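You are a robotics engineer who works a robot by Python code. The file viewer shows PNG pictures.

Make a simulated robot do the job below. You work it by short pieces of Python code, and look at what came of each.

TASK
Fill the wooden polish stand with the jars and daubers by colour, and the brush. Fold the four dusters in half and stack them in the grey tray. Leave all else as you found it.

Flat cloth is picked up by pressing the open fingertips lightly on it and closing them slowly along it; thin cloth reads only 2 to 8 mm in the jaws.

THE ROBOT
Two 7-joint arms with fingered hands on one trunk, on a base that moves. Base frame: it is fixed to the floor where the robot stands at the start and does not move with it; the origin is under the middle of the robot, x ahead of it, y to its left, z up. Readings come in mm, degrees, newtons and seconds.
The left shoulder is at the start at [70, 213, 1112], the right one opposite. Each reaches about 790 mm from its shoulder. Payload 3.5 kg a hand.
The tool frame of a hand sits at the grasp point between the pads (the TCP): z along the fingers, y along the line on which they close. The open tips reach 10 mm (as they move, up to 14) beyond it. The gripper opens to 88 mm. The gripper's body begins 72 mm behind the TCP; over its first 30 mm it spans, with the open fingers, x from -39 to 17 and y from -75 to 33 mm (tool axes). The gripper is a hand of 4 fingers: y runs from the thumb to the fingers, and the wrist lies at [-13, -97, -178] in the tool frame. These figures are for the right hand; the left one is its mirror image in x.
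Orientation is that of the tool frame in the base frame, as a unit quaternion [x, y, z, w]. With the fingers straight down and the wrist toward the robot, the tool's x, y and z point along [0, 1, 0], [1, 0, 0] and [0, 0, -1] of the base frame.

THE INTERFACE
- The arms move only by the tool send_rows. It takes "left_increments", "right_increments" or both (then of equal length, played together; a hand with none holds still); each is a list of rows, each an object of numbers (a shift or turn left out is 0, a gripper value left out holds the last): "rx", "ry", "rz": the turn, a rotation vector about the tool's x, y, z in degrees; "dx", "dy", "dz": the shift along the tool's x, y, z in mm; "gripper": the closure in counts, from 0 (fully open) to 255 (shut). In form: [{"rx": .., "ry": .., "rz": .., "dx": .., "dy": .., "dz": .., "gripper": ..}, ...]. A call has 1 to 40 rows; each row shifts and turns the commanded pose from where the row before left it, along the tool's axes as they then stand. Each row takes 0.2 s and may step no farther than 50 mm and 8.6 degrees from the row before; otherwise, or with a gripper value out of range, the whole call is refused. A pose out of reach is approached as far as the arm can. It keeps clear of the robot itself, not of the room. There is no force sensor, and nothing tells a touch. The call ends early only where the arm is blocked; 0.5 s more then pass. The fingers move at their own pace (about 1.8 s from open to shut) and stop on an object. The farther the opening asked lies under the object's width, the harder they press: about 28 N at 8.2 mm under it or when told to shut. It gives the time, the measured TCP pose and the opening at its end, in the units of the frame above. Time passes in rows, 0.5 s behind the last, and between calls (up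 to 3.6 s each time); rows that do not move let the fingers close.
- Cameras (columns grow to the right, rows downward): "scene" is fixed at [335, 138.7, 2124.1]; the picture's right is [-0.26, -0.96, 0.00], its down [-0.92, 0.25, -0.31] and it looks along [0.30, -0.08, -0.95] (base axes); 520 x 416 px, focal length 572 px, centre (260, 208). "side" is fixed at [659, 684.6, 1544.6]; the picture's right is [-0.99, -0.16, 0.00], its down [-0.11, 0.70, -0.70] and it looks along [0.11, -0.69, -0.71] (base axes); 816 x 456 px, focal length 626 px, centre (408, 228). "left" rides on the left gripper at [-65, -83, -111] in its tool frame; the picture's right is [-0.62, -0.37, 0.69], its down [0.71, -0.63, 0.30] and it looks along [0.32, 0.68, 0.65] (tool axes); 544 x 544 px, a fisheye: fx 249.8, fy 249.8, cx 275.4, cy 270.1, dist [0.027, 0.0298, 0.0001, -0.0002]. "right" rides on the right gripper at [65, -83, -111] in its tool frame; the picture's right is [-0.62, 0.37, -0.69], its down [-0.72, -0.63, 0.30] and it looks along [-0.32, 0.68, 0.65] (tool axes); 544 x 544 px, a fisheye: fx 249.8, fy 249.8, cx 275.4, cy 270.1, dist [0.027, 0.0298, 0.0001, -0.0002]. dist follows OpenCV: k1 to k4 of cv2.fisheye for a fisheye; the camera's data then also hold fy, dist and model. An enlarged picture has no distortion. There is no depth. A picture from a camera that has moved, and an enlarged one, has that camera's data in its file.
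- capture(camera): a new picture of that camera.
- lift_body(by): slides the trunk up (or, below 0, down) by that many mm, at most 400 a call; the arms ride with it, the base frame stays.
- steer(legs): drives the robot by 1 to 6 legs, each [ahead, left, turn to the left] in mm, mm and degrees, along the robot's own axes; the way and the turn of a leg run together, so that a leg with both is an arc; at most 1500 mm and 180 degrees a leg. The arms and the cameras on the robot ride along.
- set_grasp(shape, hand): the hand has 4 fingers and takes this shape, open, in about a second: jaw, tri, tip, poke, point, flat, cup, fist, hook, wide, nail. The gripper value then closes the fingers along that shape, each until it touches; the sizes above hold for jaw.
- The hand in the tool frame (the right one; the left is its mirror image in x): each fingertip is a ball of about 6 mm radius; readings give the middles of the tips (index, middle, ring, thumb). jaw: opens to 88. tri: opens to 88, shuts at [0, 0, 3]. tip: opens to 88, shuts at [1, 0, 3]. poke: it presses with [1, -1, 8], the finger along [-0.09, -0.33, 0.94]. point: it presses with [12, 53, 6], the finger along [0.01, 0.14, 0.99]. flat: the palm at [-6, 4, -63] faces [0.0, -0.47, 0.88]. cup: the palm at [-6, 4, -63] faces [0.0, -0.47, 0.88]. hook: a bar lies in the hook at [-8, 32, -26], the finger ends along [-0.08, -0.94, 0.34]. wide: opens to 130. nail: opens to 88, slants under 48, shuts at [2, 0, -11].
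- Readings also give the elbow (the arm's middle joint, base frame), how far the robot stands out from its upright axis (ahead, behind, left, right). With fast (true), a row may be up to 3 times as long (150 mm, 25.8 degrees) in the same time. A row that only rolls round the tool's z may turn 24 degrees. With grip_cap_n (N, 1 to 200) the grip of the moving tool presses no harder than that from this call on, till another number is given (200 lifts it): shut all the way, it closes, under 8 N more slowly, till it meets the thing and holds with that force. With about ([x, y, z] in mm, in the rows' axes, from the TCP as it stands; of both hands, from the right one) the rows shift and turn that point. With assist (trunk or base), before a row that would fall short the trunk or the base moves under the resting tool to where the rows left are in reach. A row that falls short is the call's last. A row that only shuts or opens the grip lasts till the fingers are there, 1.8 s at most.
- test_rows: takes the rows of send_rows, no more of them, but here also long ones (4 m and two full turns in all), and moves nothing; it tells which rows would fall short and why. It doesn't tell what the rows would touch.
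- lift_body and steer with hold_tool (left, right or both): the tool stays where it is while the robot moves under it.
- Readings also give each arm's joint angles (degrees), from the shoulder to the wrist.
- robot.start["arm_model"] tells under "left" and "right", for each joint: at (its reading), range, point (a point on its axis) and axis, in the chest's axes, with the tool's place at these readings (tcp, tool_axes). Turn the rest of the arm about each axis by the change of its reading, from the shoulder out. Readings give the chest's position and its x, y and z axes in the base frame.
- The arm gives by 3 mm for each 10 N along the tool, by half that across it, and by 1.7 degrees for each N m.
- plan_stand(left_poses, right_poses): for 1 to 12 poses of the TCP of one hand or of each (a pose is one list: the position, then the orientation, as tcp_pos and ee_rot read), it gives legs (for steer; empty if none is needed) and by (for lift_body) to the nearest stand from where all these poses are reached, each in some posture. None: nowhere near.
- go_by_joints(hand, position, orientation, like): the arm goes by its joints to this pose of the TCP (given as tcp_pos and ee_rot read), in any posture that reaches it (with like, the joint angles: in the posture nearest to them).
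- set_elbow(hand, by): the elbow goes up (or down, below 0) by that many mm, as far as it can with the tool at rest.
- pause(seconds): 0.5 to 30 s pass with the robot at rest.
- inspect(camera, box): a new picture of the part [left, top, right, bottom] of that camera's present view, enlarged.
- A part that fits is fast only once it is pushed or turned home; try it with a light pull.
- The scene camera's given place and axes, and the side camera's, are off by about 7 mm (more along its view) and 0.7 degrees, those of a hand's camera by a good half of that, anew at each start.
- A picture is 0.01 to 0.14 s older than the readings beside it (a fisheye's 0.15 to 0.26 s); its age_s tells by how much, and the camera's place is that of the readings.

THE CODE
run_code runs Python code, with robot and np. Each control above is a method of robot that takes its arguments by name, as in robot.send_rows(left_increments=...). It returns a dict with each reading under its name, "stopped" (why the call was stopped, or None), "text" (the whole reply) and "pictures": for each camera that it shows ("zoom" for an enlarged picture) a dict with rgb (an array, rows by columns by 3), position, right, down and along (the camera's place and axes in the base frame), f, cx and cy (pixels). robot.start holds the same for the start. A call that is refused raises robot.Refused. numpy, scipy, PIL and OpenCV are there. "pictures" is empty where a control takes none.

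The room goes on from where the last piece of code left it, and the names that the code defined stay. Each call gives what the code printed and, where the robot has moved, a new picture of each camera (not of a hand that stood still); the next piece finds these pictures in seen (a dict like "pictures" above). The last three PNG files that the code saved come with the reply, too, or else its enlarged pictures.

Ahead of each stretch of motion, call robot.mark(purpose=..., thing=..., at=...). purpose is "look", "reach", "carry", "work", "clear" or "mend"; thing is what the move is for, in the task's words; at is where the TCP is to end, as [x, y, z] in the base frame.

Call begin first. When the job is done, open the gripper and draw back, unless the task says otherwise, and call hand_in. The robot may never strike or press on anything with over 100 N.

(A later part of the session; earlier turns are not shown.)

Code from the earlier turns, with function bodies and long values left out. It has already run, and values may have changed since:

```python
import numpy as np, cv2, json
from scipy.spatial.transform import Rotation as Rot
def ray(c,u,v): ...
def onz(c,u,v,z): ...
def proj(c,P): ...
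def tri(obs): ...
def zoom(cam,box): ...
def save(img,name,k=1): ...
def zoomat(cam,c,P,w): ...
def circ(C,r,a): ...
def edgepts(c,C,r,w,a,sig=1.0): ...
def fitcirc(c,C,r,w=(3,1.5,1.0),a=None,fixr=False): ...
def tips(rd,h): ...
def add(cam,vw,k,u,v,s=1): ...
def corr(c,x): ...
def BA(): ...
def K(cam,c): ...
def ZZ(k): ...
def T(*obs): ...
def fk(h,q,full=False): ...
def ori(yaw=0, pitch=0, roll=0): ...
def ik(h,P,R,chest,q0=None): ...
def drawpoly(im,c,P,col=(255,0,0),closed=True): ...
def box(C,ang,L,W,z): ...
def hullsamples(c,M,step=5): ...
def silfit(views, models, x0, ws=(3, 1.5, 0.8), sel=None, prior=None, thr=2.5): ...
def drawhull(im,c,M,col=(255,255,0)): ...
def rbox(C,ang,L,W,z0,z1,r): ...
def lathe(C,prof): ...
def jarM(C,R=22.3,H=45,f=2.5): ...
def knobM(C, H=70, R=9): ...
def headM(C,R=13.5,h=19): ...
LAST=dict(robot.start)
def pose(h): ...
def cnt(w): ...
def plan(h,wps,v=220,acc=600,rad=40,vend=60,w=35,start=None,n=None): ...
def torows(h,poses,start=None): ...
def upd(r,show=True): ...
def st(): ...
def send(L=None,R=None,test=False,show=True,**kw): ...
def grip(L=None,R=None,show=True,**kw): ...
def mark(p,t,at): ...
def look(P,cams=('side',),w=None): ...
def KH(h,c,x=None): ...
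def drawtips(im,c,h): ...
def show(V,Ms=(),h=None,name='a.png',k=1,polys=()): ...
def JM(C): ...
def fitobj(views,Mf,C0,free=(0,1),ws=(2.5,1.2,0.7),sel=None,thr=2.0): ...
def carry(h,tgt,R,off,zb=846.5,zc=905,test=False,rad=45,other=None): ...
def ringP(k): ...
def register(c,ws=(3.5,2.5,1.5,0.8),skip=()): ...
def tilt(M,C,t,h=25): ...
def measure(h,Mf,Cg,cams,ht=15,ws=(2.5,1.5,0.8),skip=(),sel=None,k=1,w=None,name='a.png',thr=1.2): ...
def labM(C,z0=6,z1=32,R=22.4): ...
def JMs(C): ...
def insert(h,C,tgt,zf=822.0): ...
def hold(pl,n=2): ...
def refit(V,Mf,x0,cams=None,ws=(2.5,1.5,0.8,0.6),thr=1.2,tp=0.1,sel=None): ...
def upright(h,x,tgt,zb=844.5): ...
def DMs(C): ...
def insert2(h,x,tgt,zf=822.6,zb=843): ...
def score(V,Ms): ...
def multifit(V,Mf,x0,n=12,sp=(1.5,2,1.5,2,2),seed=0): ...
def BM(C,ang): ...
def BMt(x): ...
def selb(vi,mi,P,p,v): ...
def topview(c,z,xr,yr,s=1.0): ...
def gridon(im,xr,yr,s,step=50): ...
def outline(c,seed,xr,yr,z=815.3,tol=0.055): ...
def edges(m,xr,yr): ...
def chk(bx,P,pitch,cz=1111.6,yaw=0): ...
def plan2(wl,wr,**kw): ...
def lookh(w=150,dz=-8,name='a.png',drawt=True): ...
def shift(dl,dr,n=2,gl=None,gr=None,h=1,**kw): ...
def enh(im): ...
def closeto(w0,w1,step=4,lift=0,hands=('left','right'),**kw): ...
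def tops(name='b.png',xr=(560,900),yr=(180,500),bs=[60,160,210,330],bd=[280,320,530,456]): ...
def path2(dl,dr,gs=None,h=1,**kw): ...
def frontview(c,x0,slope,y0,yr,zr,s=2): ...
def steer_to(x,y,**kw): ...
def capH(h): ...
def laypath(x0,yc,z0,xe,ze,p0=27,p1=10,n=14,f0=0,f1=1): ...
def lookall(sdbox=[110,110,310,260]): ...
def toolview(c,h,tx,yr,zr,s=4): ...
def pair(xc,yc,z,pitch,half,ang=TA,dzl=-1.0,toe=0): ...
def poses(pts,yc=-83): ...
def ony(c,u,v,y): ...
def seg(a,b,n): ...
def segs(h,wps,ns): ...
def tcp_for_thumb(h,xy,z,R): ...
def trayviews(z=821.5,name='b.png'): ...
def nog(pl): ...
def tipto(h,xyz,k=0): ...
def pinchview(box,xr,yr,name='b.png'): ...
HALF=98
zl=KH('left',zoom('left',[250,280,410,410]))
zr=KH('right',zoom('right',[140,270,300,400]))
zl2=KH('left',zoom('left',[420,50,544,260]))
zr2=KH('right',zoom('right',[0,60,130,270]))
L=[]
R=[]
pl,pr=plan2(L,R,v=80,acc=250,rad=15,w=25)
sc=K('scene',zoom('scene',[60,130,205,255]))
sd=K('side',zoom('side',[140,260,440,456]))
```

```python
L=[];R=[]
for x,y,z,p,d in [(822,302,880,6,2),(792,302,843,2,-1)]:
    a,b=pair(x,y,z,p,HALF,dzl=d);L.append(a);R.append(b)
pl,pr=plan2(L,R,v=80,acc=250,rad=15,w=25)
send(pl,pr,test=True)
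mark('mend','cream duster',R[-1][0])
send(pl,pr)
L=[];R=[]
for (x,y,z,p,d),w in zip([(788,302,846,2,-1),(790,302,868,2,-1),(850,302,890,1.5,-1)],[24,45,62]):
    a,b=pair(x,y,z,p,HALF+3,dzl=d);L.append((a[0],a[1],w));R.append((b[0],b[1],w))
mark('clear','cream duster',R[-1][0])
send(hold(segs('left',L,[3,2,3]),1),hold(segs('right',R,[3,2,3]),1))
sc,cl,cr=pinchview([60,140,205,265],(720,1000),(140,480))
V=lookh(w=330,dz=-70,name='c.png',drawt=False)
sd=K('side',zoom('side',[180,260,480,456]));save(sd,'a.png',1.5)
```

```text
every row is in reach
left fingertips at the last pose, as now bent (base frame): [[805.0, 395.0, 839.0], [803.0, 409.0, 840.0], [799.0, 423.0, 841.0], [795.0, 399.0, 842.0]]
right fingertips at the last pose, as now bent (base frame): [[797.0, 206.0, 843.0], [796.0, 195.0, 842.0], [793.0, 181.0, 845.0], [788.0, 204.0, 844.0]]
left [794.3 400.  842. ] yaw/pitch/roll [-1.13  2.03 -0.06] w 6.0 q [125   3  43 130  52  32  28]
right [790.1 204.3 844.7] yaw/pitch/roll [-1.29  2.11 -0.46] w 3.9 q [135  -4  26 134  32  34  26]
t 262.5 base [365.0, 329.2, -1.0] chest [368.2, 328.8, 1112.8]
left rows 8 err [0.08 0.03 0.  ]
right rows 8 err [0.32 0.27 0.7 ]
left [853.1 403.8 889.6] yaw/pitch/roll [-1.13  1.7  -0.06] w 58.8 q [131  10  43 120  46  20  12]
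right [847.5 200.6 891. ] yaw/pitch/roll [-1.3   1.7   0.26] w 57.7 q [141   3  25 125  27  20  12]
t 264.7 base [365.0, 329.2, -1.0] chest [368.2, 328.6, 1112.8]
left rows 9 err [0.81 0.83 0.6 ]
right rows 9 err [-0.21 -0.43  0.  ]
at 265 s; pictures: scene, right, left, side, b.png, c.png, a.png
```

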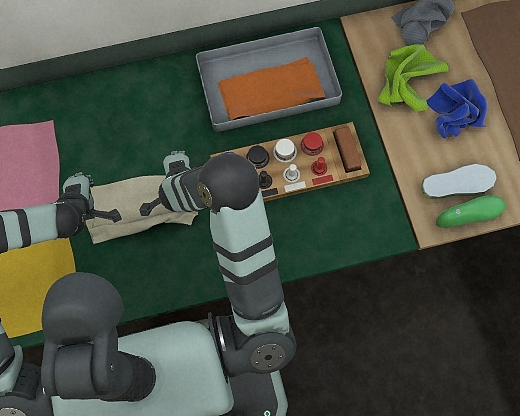

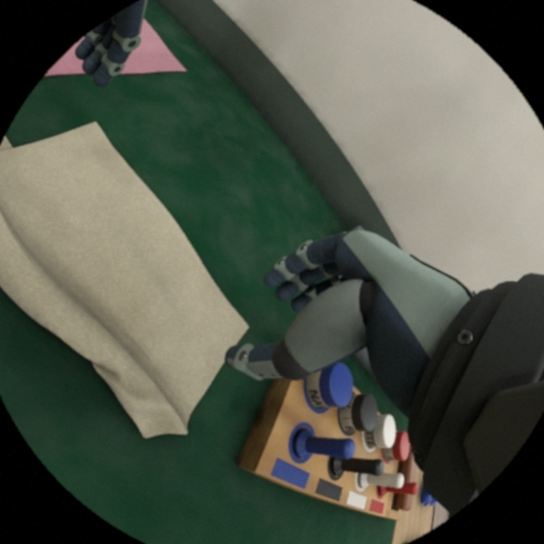

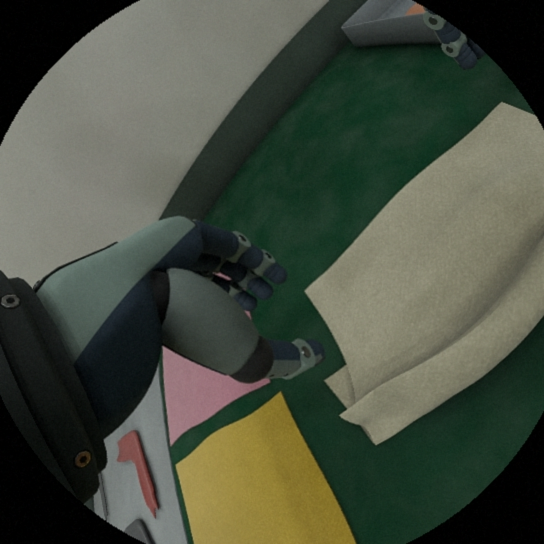

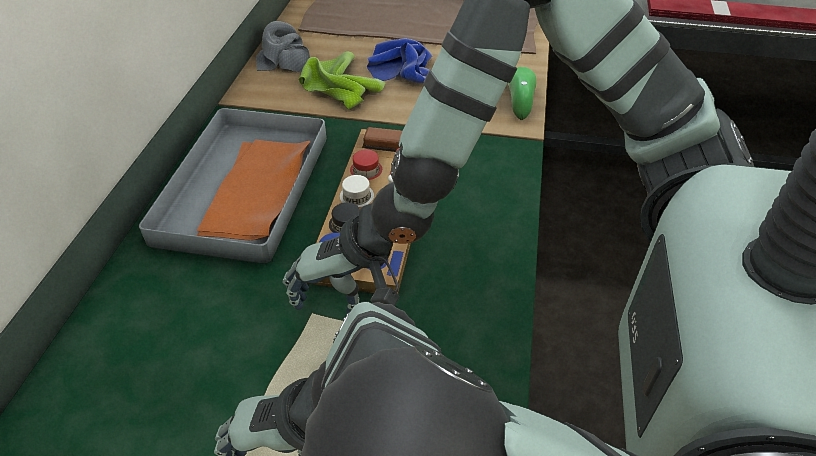

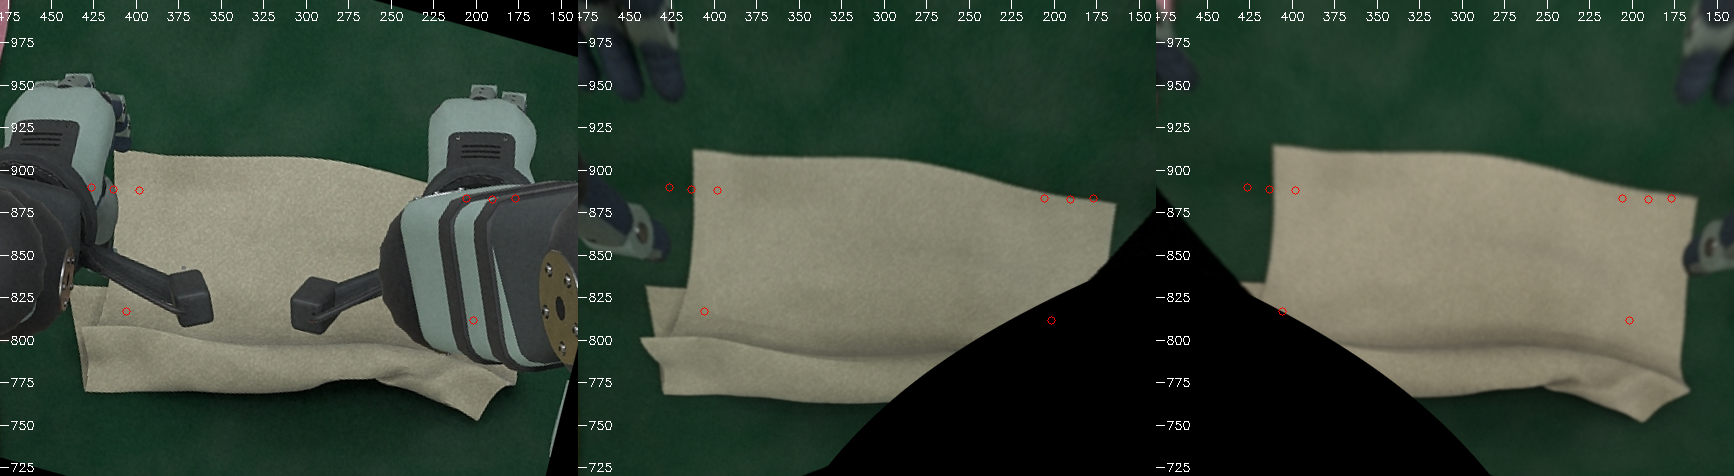

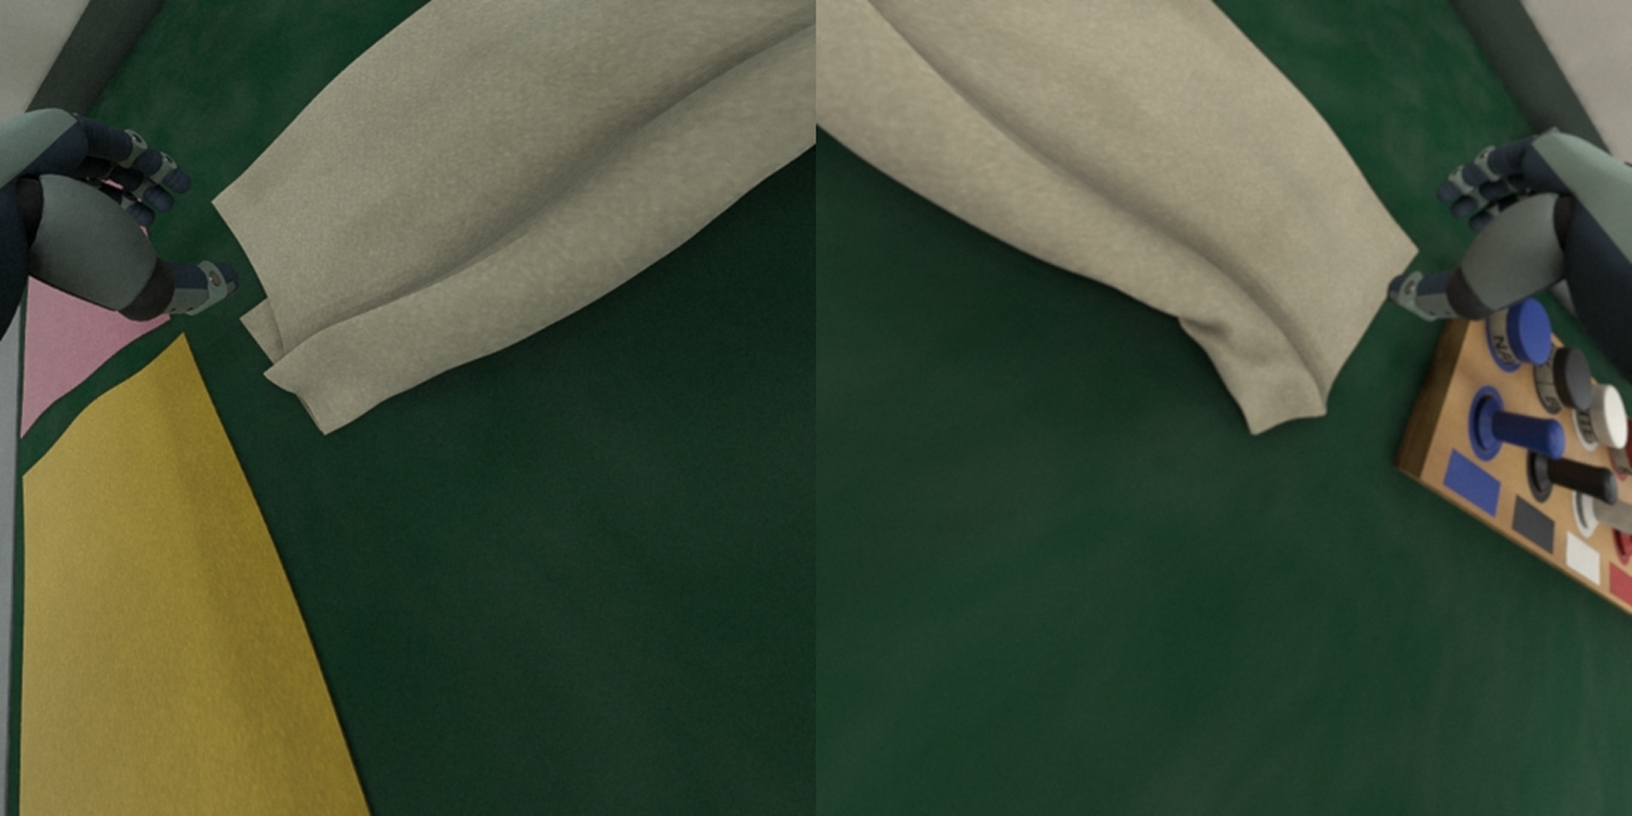

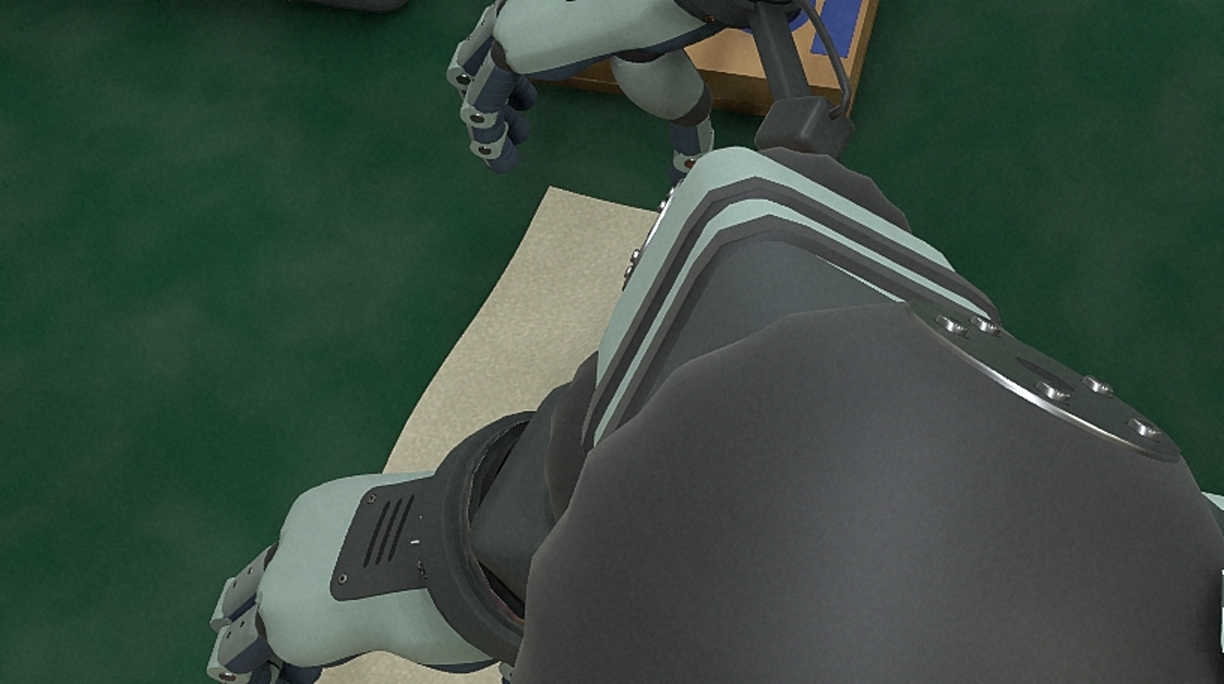

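```python
def edgepinch_go(FL,FR,yl,yr,zl=823.7,zr=825.7,w=56,pitch=1.0,v=110):
    # FL/FR: where the fingertips are to land (x,y); returns the TCP poses
    out={}
    for h,F,yw,z in(('left',FL,yl,zl),('right',FR,yr,zr)):
        u=np.array([np.cos(np.radians(yw)),np.sin(np.radians(yw)),0]);out[h]=(np.array([F[0],F[1],z])-u*(w+13)/2,ori(yw,pitch),u)
    (PL,RL,_),(PR,RR,_)=out['left'],out['right']
    pl,pr=plan2([(PL+[0,0,14],RL,w),(PL,RL,w)],[(PR+[0,0,14],RR,w),(PR,RR,w)],v=v,acc=250,rad=8)
    send(hold(pl,1),hold(pr,1));return out
mark('reach','cream duster',[850.5,190,826])
EP=edgepinch_go((906,392),(885,186),-3,-7)
print(tips(LAST,'left'),tips(LAST,'right'))
V=lookh(w=170,dz=-8,name='c.png',drawt=False)
```

```text
left [871.2 392.8 827.6] yaw/pitch/roll [-3.24  0.81  0.02] w 55.4 q [119   7  40 111  42  25   5]
right [851.8 191.  829.4] yaw/pitch/roll [-7.13  0.65  0.04] w 55.1 q [129  -1  22 119  29  24  19]
t 266.8 base [365.0, 329.2, -1.0] chest [366.7, 329.1, 1112.3]
left rows 8 err [-0.35 -1.01  3.9 ]
right rows 8 err [1.04 0.8  3.7 ]
[[904.72 385.8  823.48]
 [906.19 401.44 824.89]
 [907.37 414.29 828.  ]
 [837.96 396.09 825.33]] [[885.38 190.93 826.88]
 [884.27 178.07 827.38]
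 [884.06 164.49 829.78]
 [816.36 194.33 827.1 ]]
at 267 s; pictures: scene, right, left, side, c.png
```

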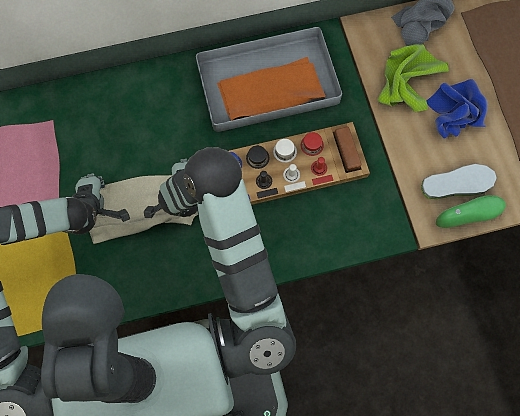

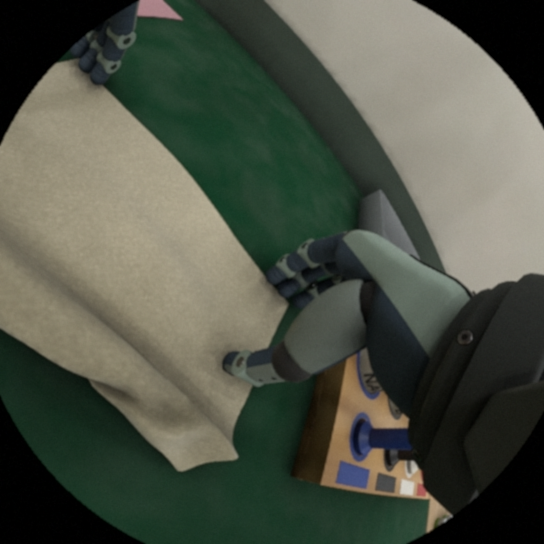

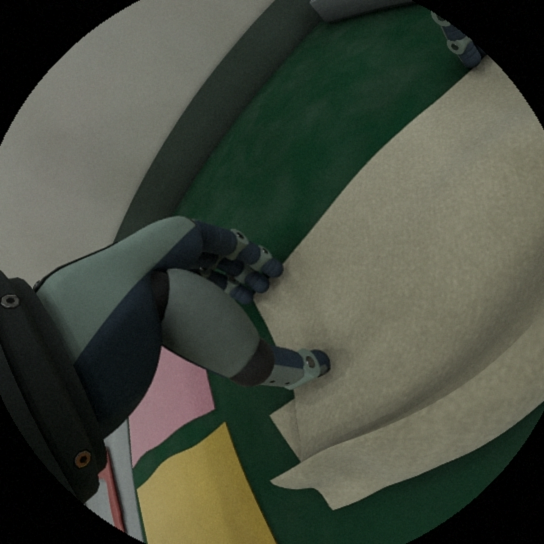

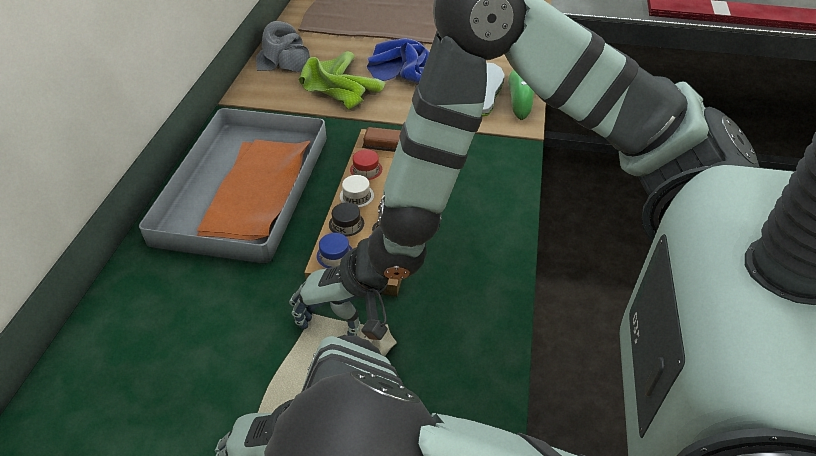

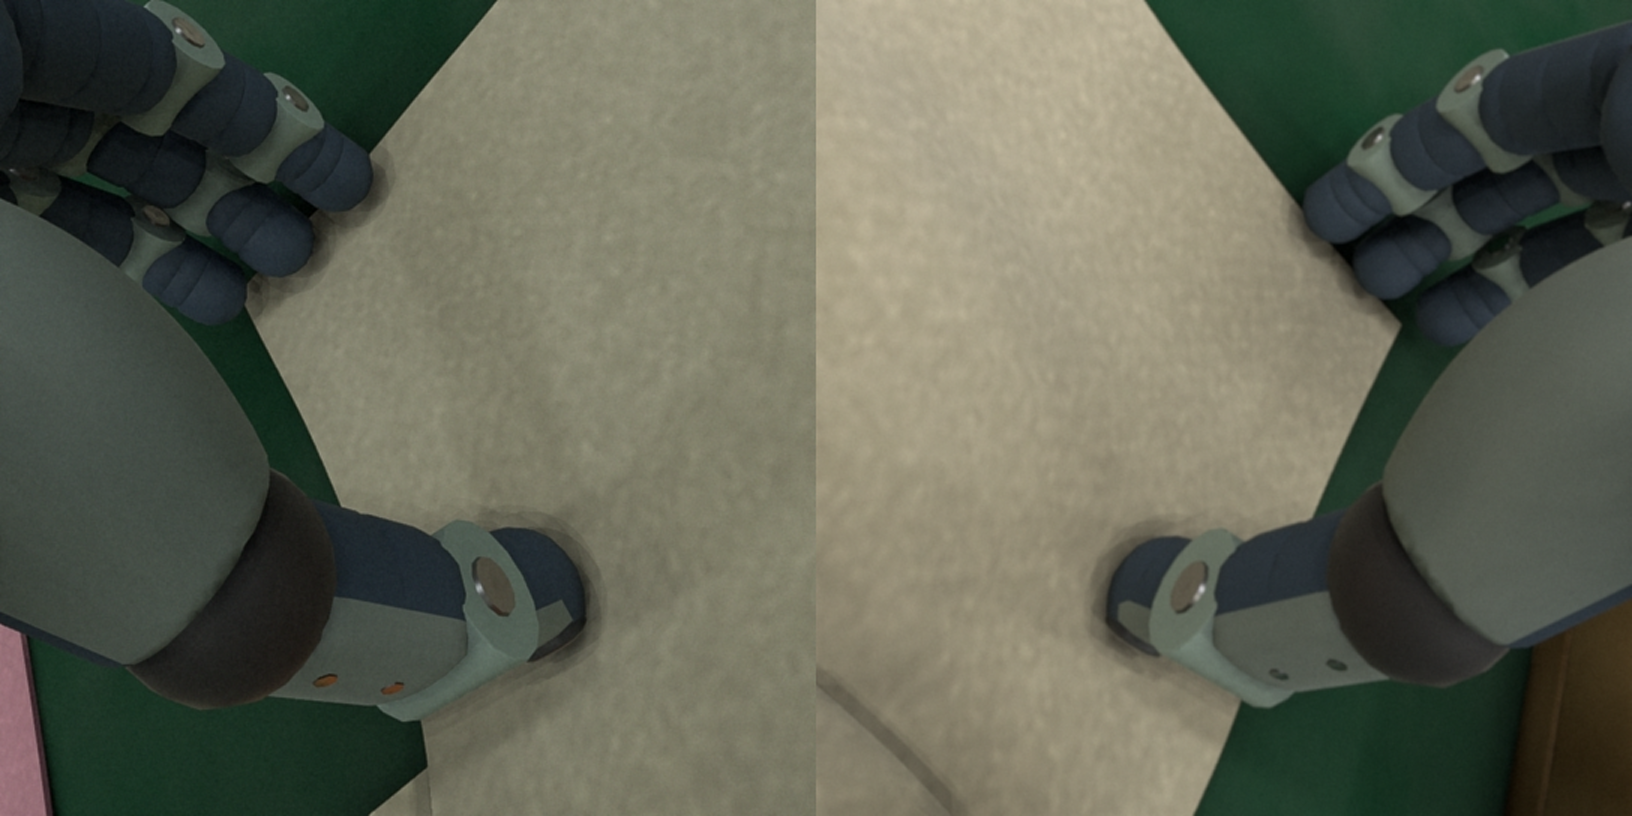

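```python
mark('work','cream duster',pose('right')[0]+[12,-1,0])
ul,ur=EP['left'][2],EP['right'][2]
path2([ul*k+[0,0,0.6] for k in(4,8,12)],[ur*k+[0,0,0.6] for k in(4,8,12)],gs=[53,50,47],h=2,grip_cap_n=20)
print(tips(LAST,'left'),tips(LAST,'right'))
V=lookh(w=170,dz=-4,name='c.png',drawt=False)
sc,cl,cr=pinchview([60,140,205,265],(720,1000),(140,480))
sd=K('side',zoom('side',[270,280,400,370]));save(sd,'a.png',1.5)
```

```text
left [884.7 392.  826.4] yaw/pitch/roll [-3.24  1.46  0.04] w 26.0 q [119   7  39 109  40  24   3]
right [864.2 189.  827.9] yaw/pitch/roll [-7.22  1.06 -0.01] w 22.6 q [128   0  22 117  28  24  18]
t 268.3 base [365.1, 329.1, -1.0] chest [368.1, 328.8, 1112.2]
left rows 5 err [ 1.52 -0.17 -1.8 ]
right rows 5 err [ 0.49 -0.54 -2.1 ]
[[901.28 386.16 823.42]
 [907.07 400.35 824.36]
 [901.17 413.9  826.2 ]
 [870.64 392.9  825.64]] [[878.   191.79 825.74]
 [881.22 177.27 824.84]
 [874.88 164.26 827.56]
 [854.24 190.77 828.01]]
at 268 s; pictures: scene, right, left, side, c.png, b.png, a.png
```

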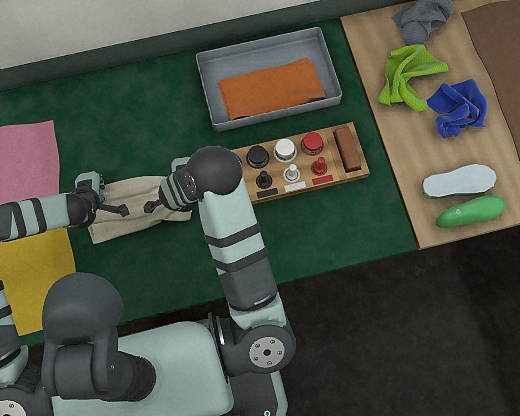

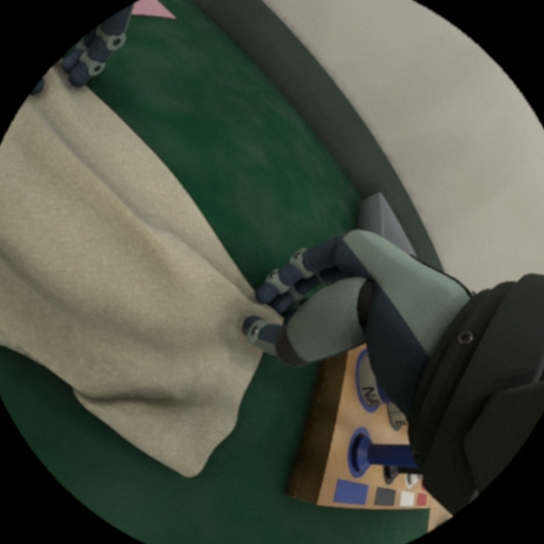

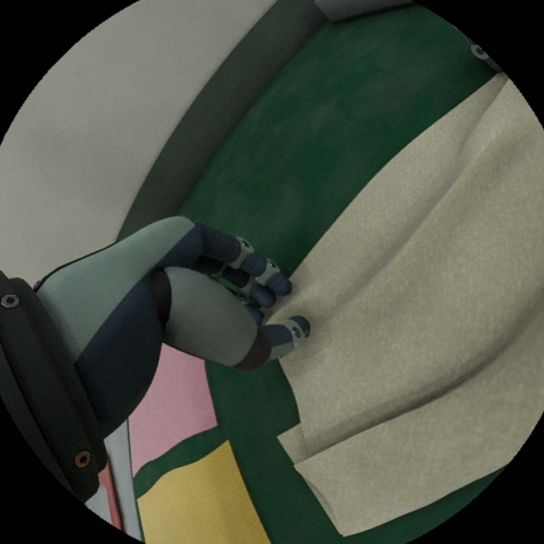

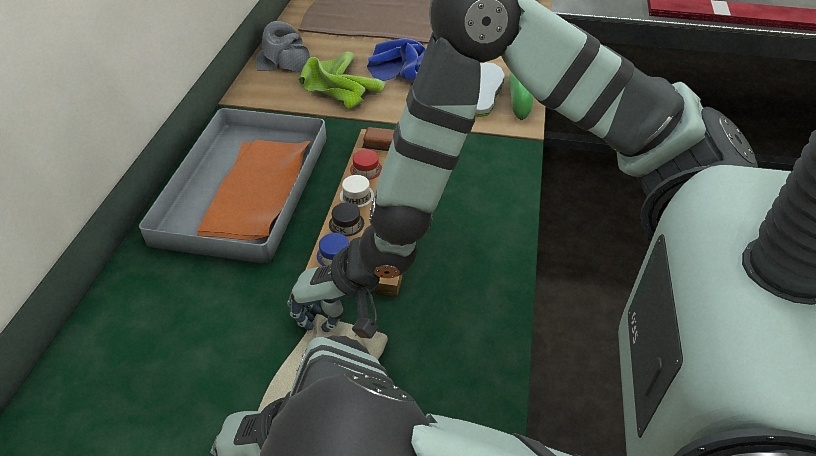

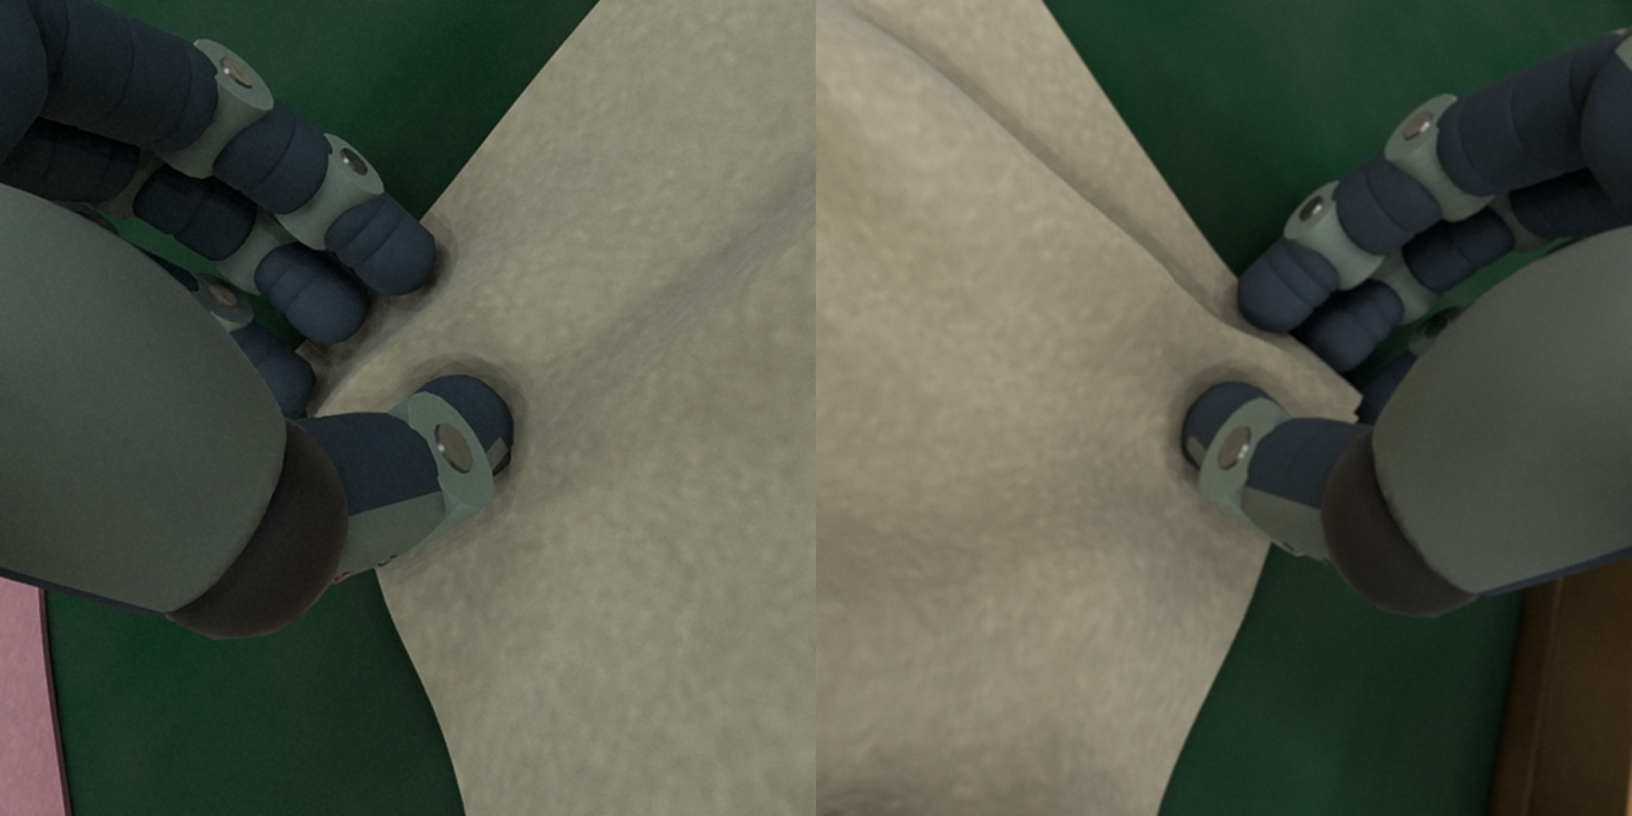

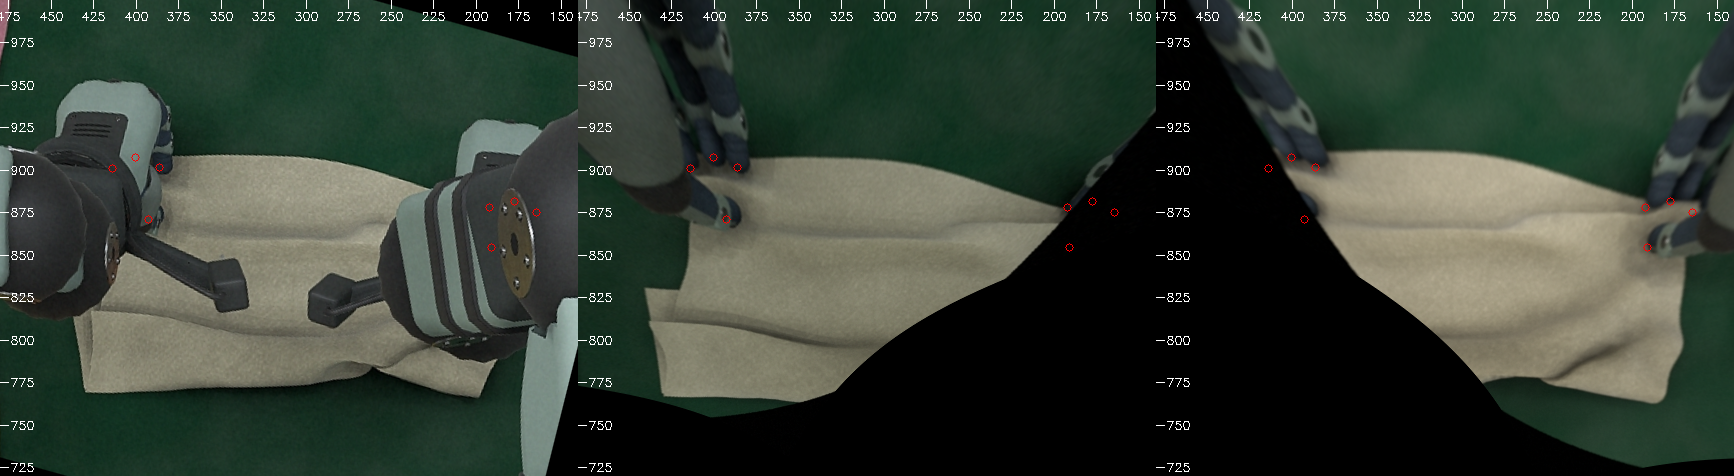

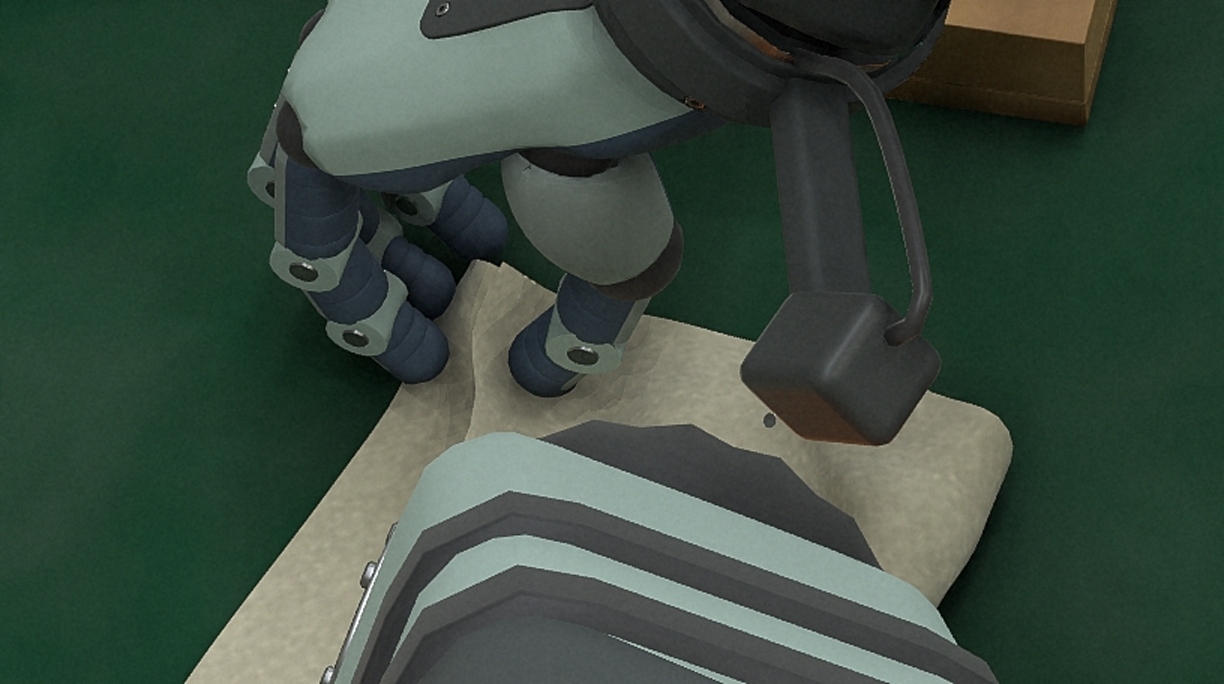

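```python
def finishpinch(EP,dl,dr,dp=6,gs=(36,26,16,8,0),dz=0.3):
    out={}
    for h,d in(('left',dl),('right',dr)):
        P,R0=pose(h);u=EP[h][2];n=len(gs);pl=[]
        for i,g in enumerate(gs):
            f=min(1,(i+1)/(n-1));pl.append((P+u*d*f+[0,0,dz*f],R0*Rot.from_euler('x',0,degrees=True) if dp==0 else Rot.from_rotvec(np.cross(u,[0,0,1])*np.radians(dp*f))*R0,cnt(g)))
        out[h[0].upper()]=hold(pl,2)
    send(**out,grip_cap_n=20)
finishpinch(EP,-8,-6)
print(tips(LAST,'left'),tips(LAST,'right'))
V=lookh(w=150,dz=-2,name='c.png',drawt=False)
sd=K('side',zoom('side',[270,280,400,370]));save(sd,'a.png',1.5)
```

```text
left [874.7 393.1 825.9] yaw/pitch/roll [-3.16  6.98 -0.13] w 7.3 q [118   6  39 114  42  34   9]
right [856.6 190.3 828. ] yaw/pitch/roll [-6.9   6.83 -0.08] w 9.6 q [128  -3  22 121  32  33  24]
t 270.7 base [365.0, 329.2, -1.0] chest [367.0, 329.3, 1112.5]
left rows 7 err [-2.01  0.68 -0.8 ]
right rows 7 err [-1.64  0.57 -0.2 ]
[[882.13 386.07 823.85]
 [883.7  401.41 823.7 ]
 [880.87 415.69 826.05]
 [871.62 391.57 825.64]] [[867.66 193.79 826.44]
 [865.5  179.35 827.32]
 [860.95 166.   829.  ]
 [854.6  191.35 827.95]]
at 271 s; pictures: scene, right, left, side, c.png, a.png
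```

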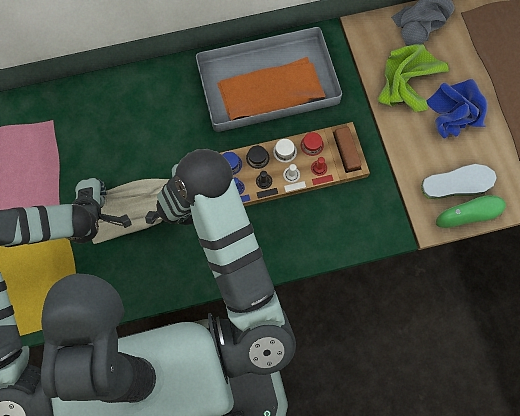

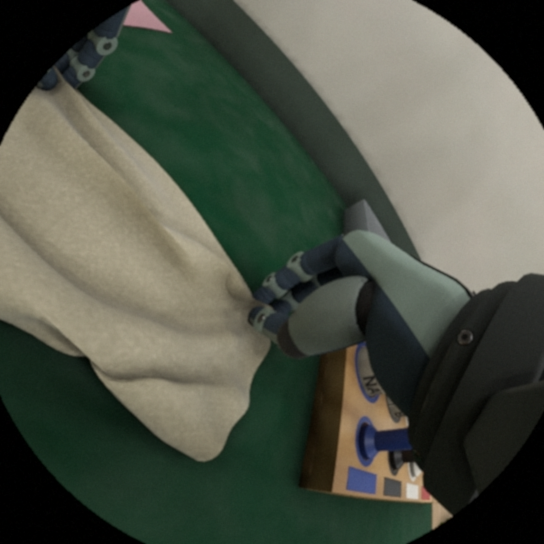

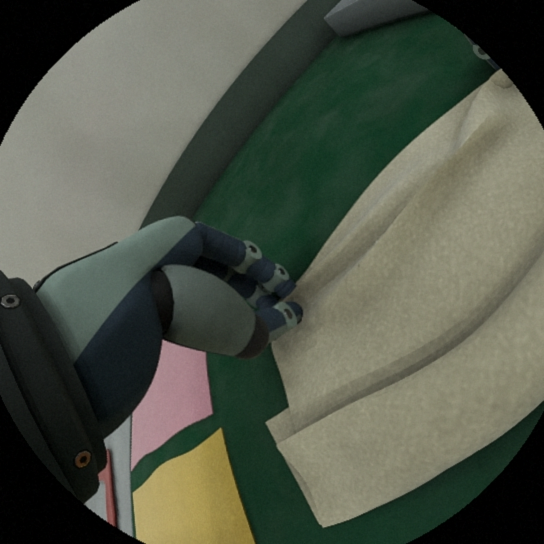

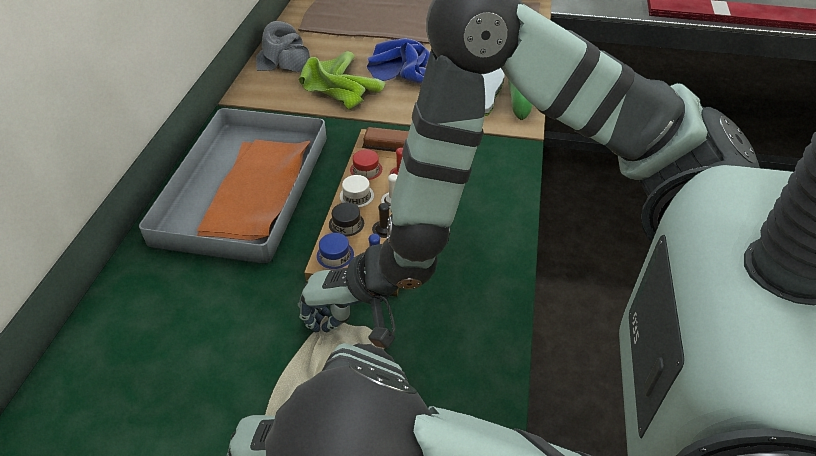

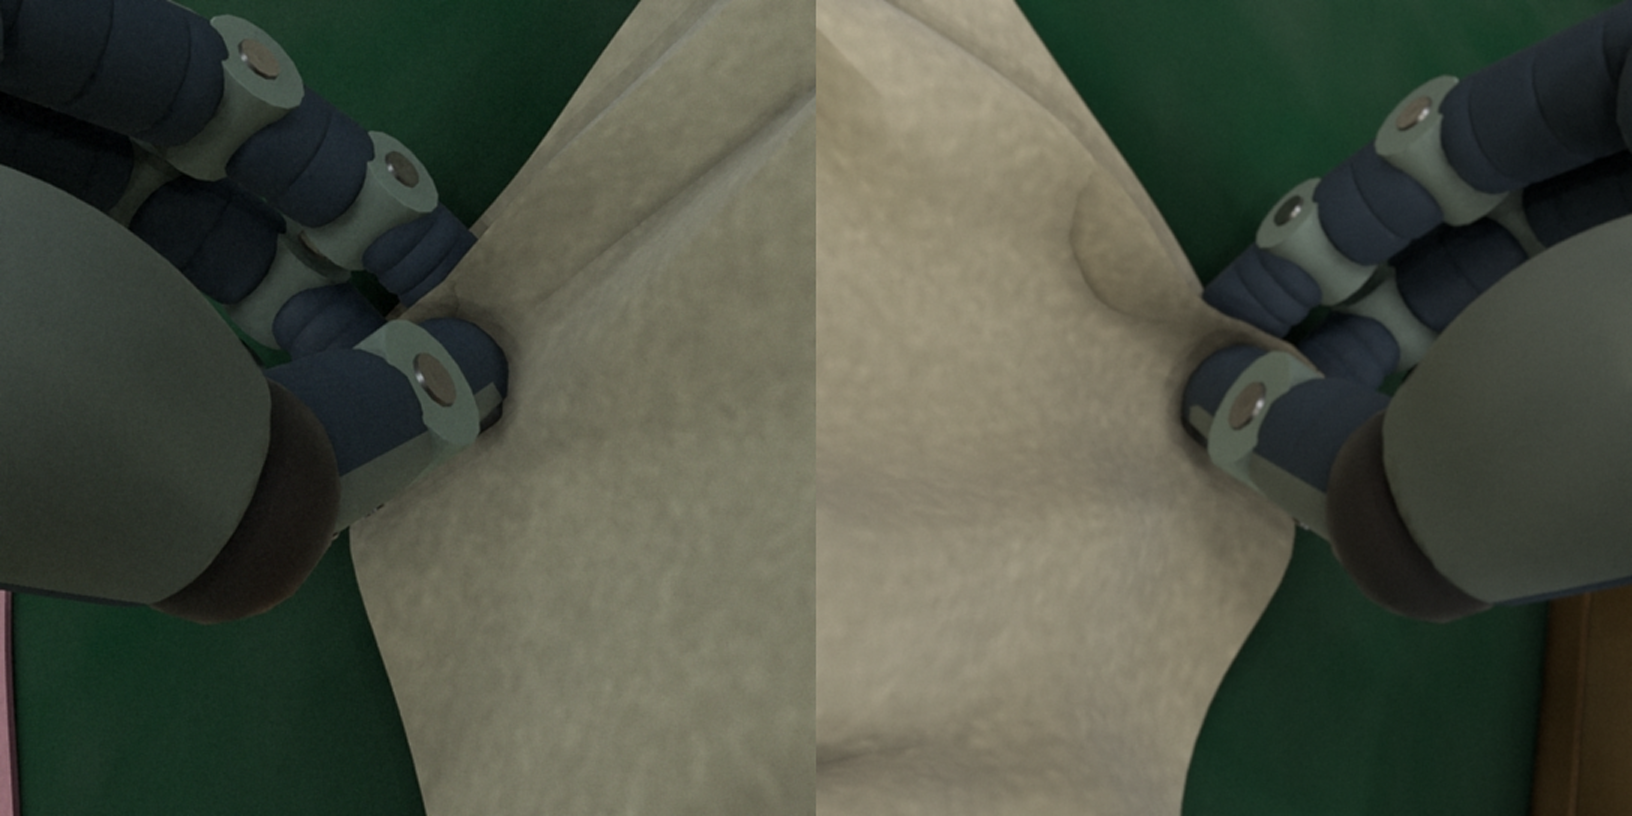

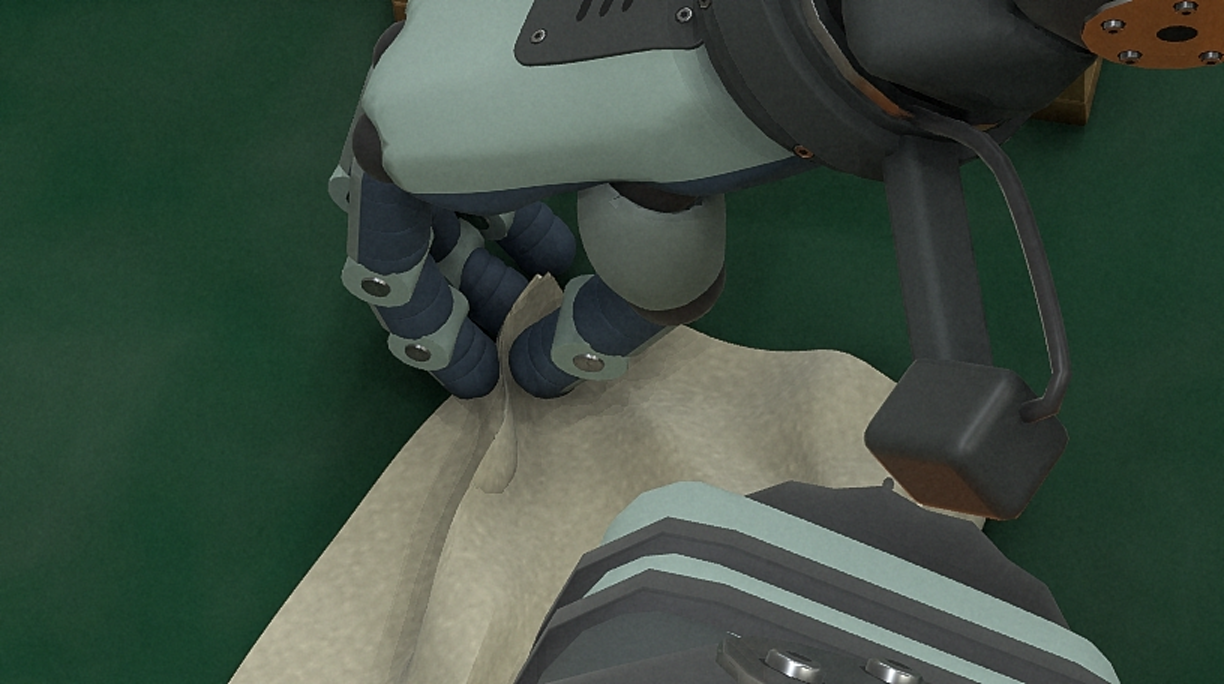

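```python
PL,RL=pose('left');PR,RR=pose('right');print(np.linalg.norm(PL-PR))
HALF=102.5;yc=(PL[1]+PR[1])/2
a,b=pair(864,yc,850,8,HALF,ang=-4.5);a2,b2=pair(858,yc,940,10,HALF,ang=-3)
mark('carry','cream duster',b2[0])
pl,pr=plan2([a,a2],[b,b2],v=80,acc=200,rad=15)
send(hold(pl,1),hold(pr,1))
V=lookh(w=330,dz=-50,name='c.png',drawt=False)
sc=K('scene',zoom('scene',[60,130,205,265]));save(sc,'b.png',1.6)
sd=K('side',zoom('side',[180,220,480,456]));save(sd,'a.png',1.5)
```

```text
203.61694428509628
left [863.6 393.7 937.2] yaw/pitch/roll [-3.01  9.82  0.01] w 4.7 q [136  10  46 123  50  24  13]
right [852.8 188.5 940.1] yaw/pitch/roll [-3.44 10.06  0.3 ] w 8.6 q [149   4  25 130  30  24  17]
t 273.2 base [365.0, 329.2, -1.0] chest [368.0, 328.9, 1111.6]
left rows 11 err [ 0.24 -0.36 -1.8 ]
right rows 11 err [ 0.16 -0.84 -0.9 ]
at 275 s; pictures: scene, right, left, side, c.png, b.png, a.png
```

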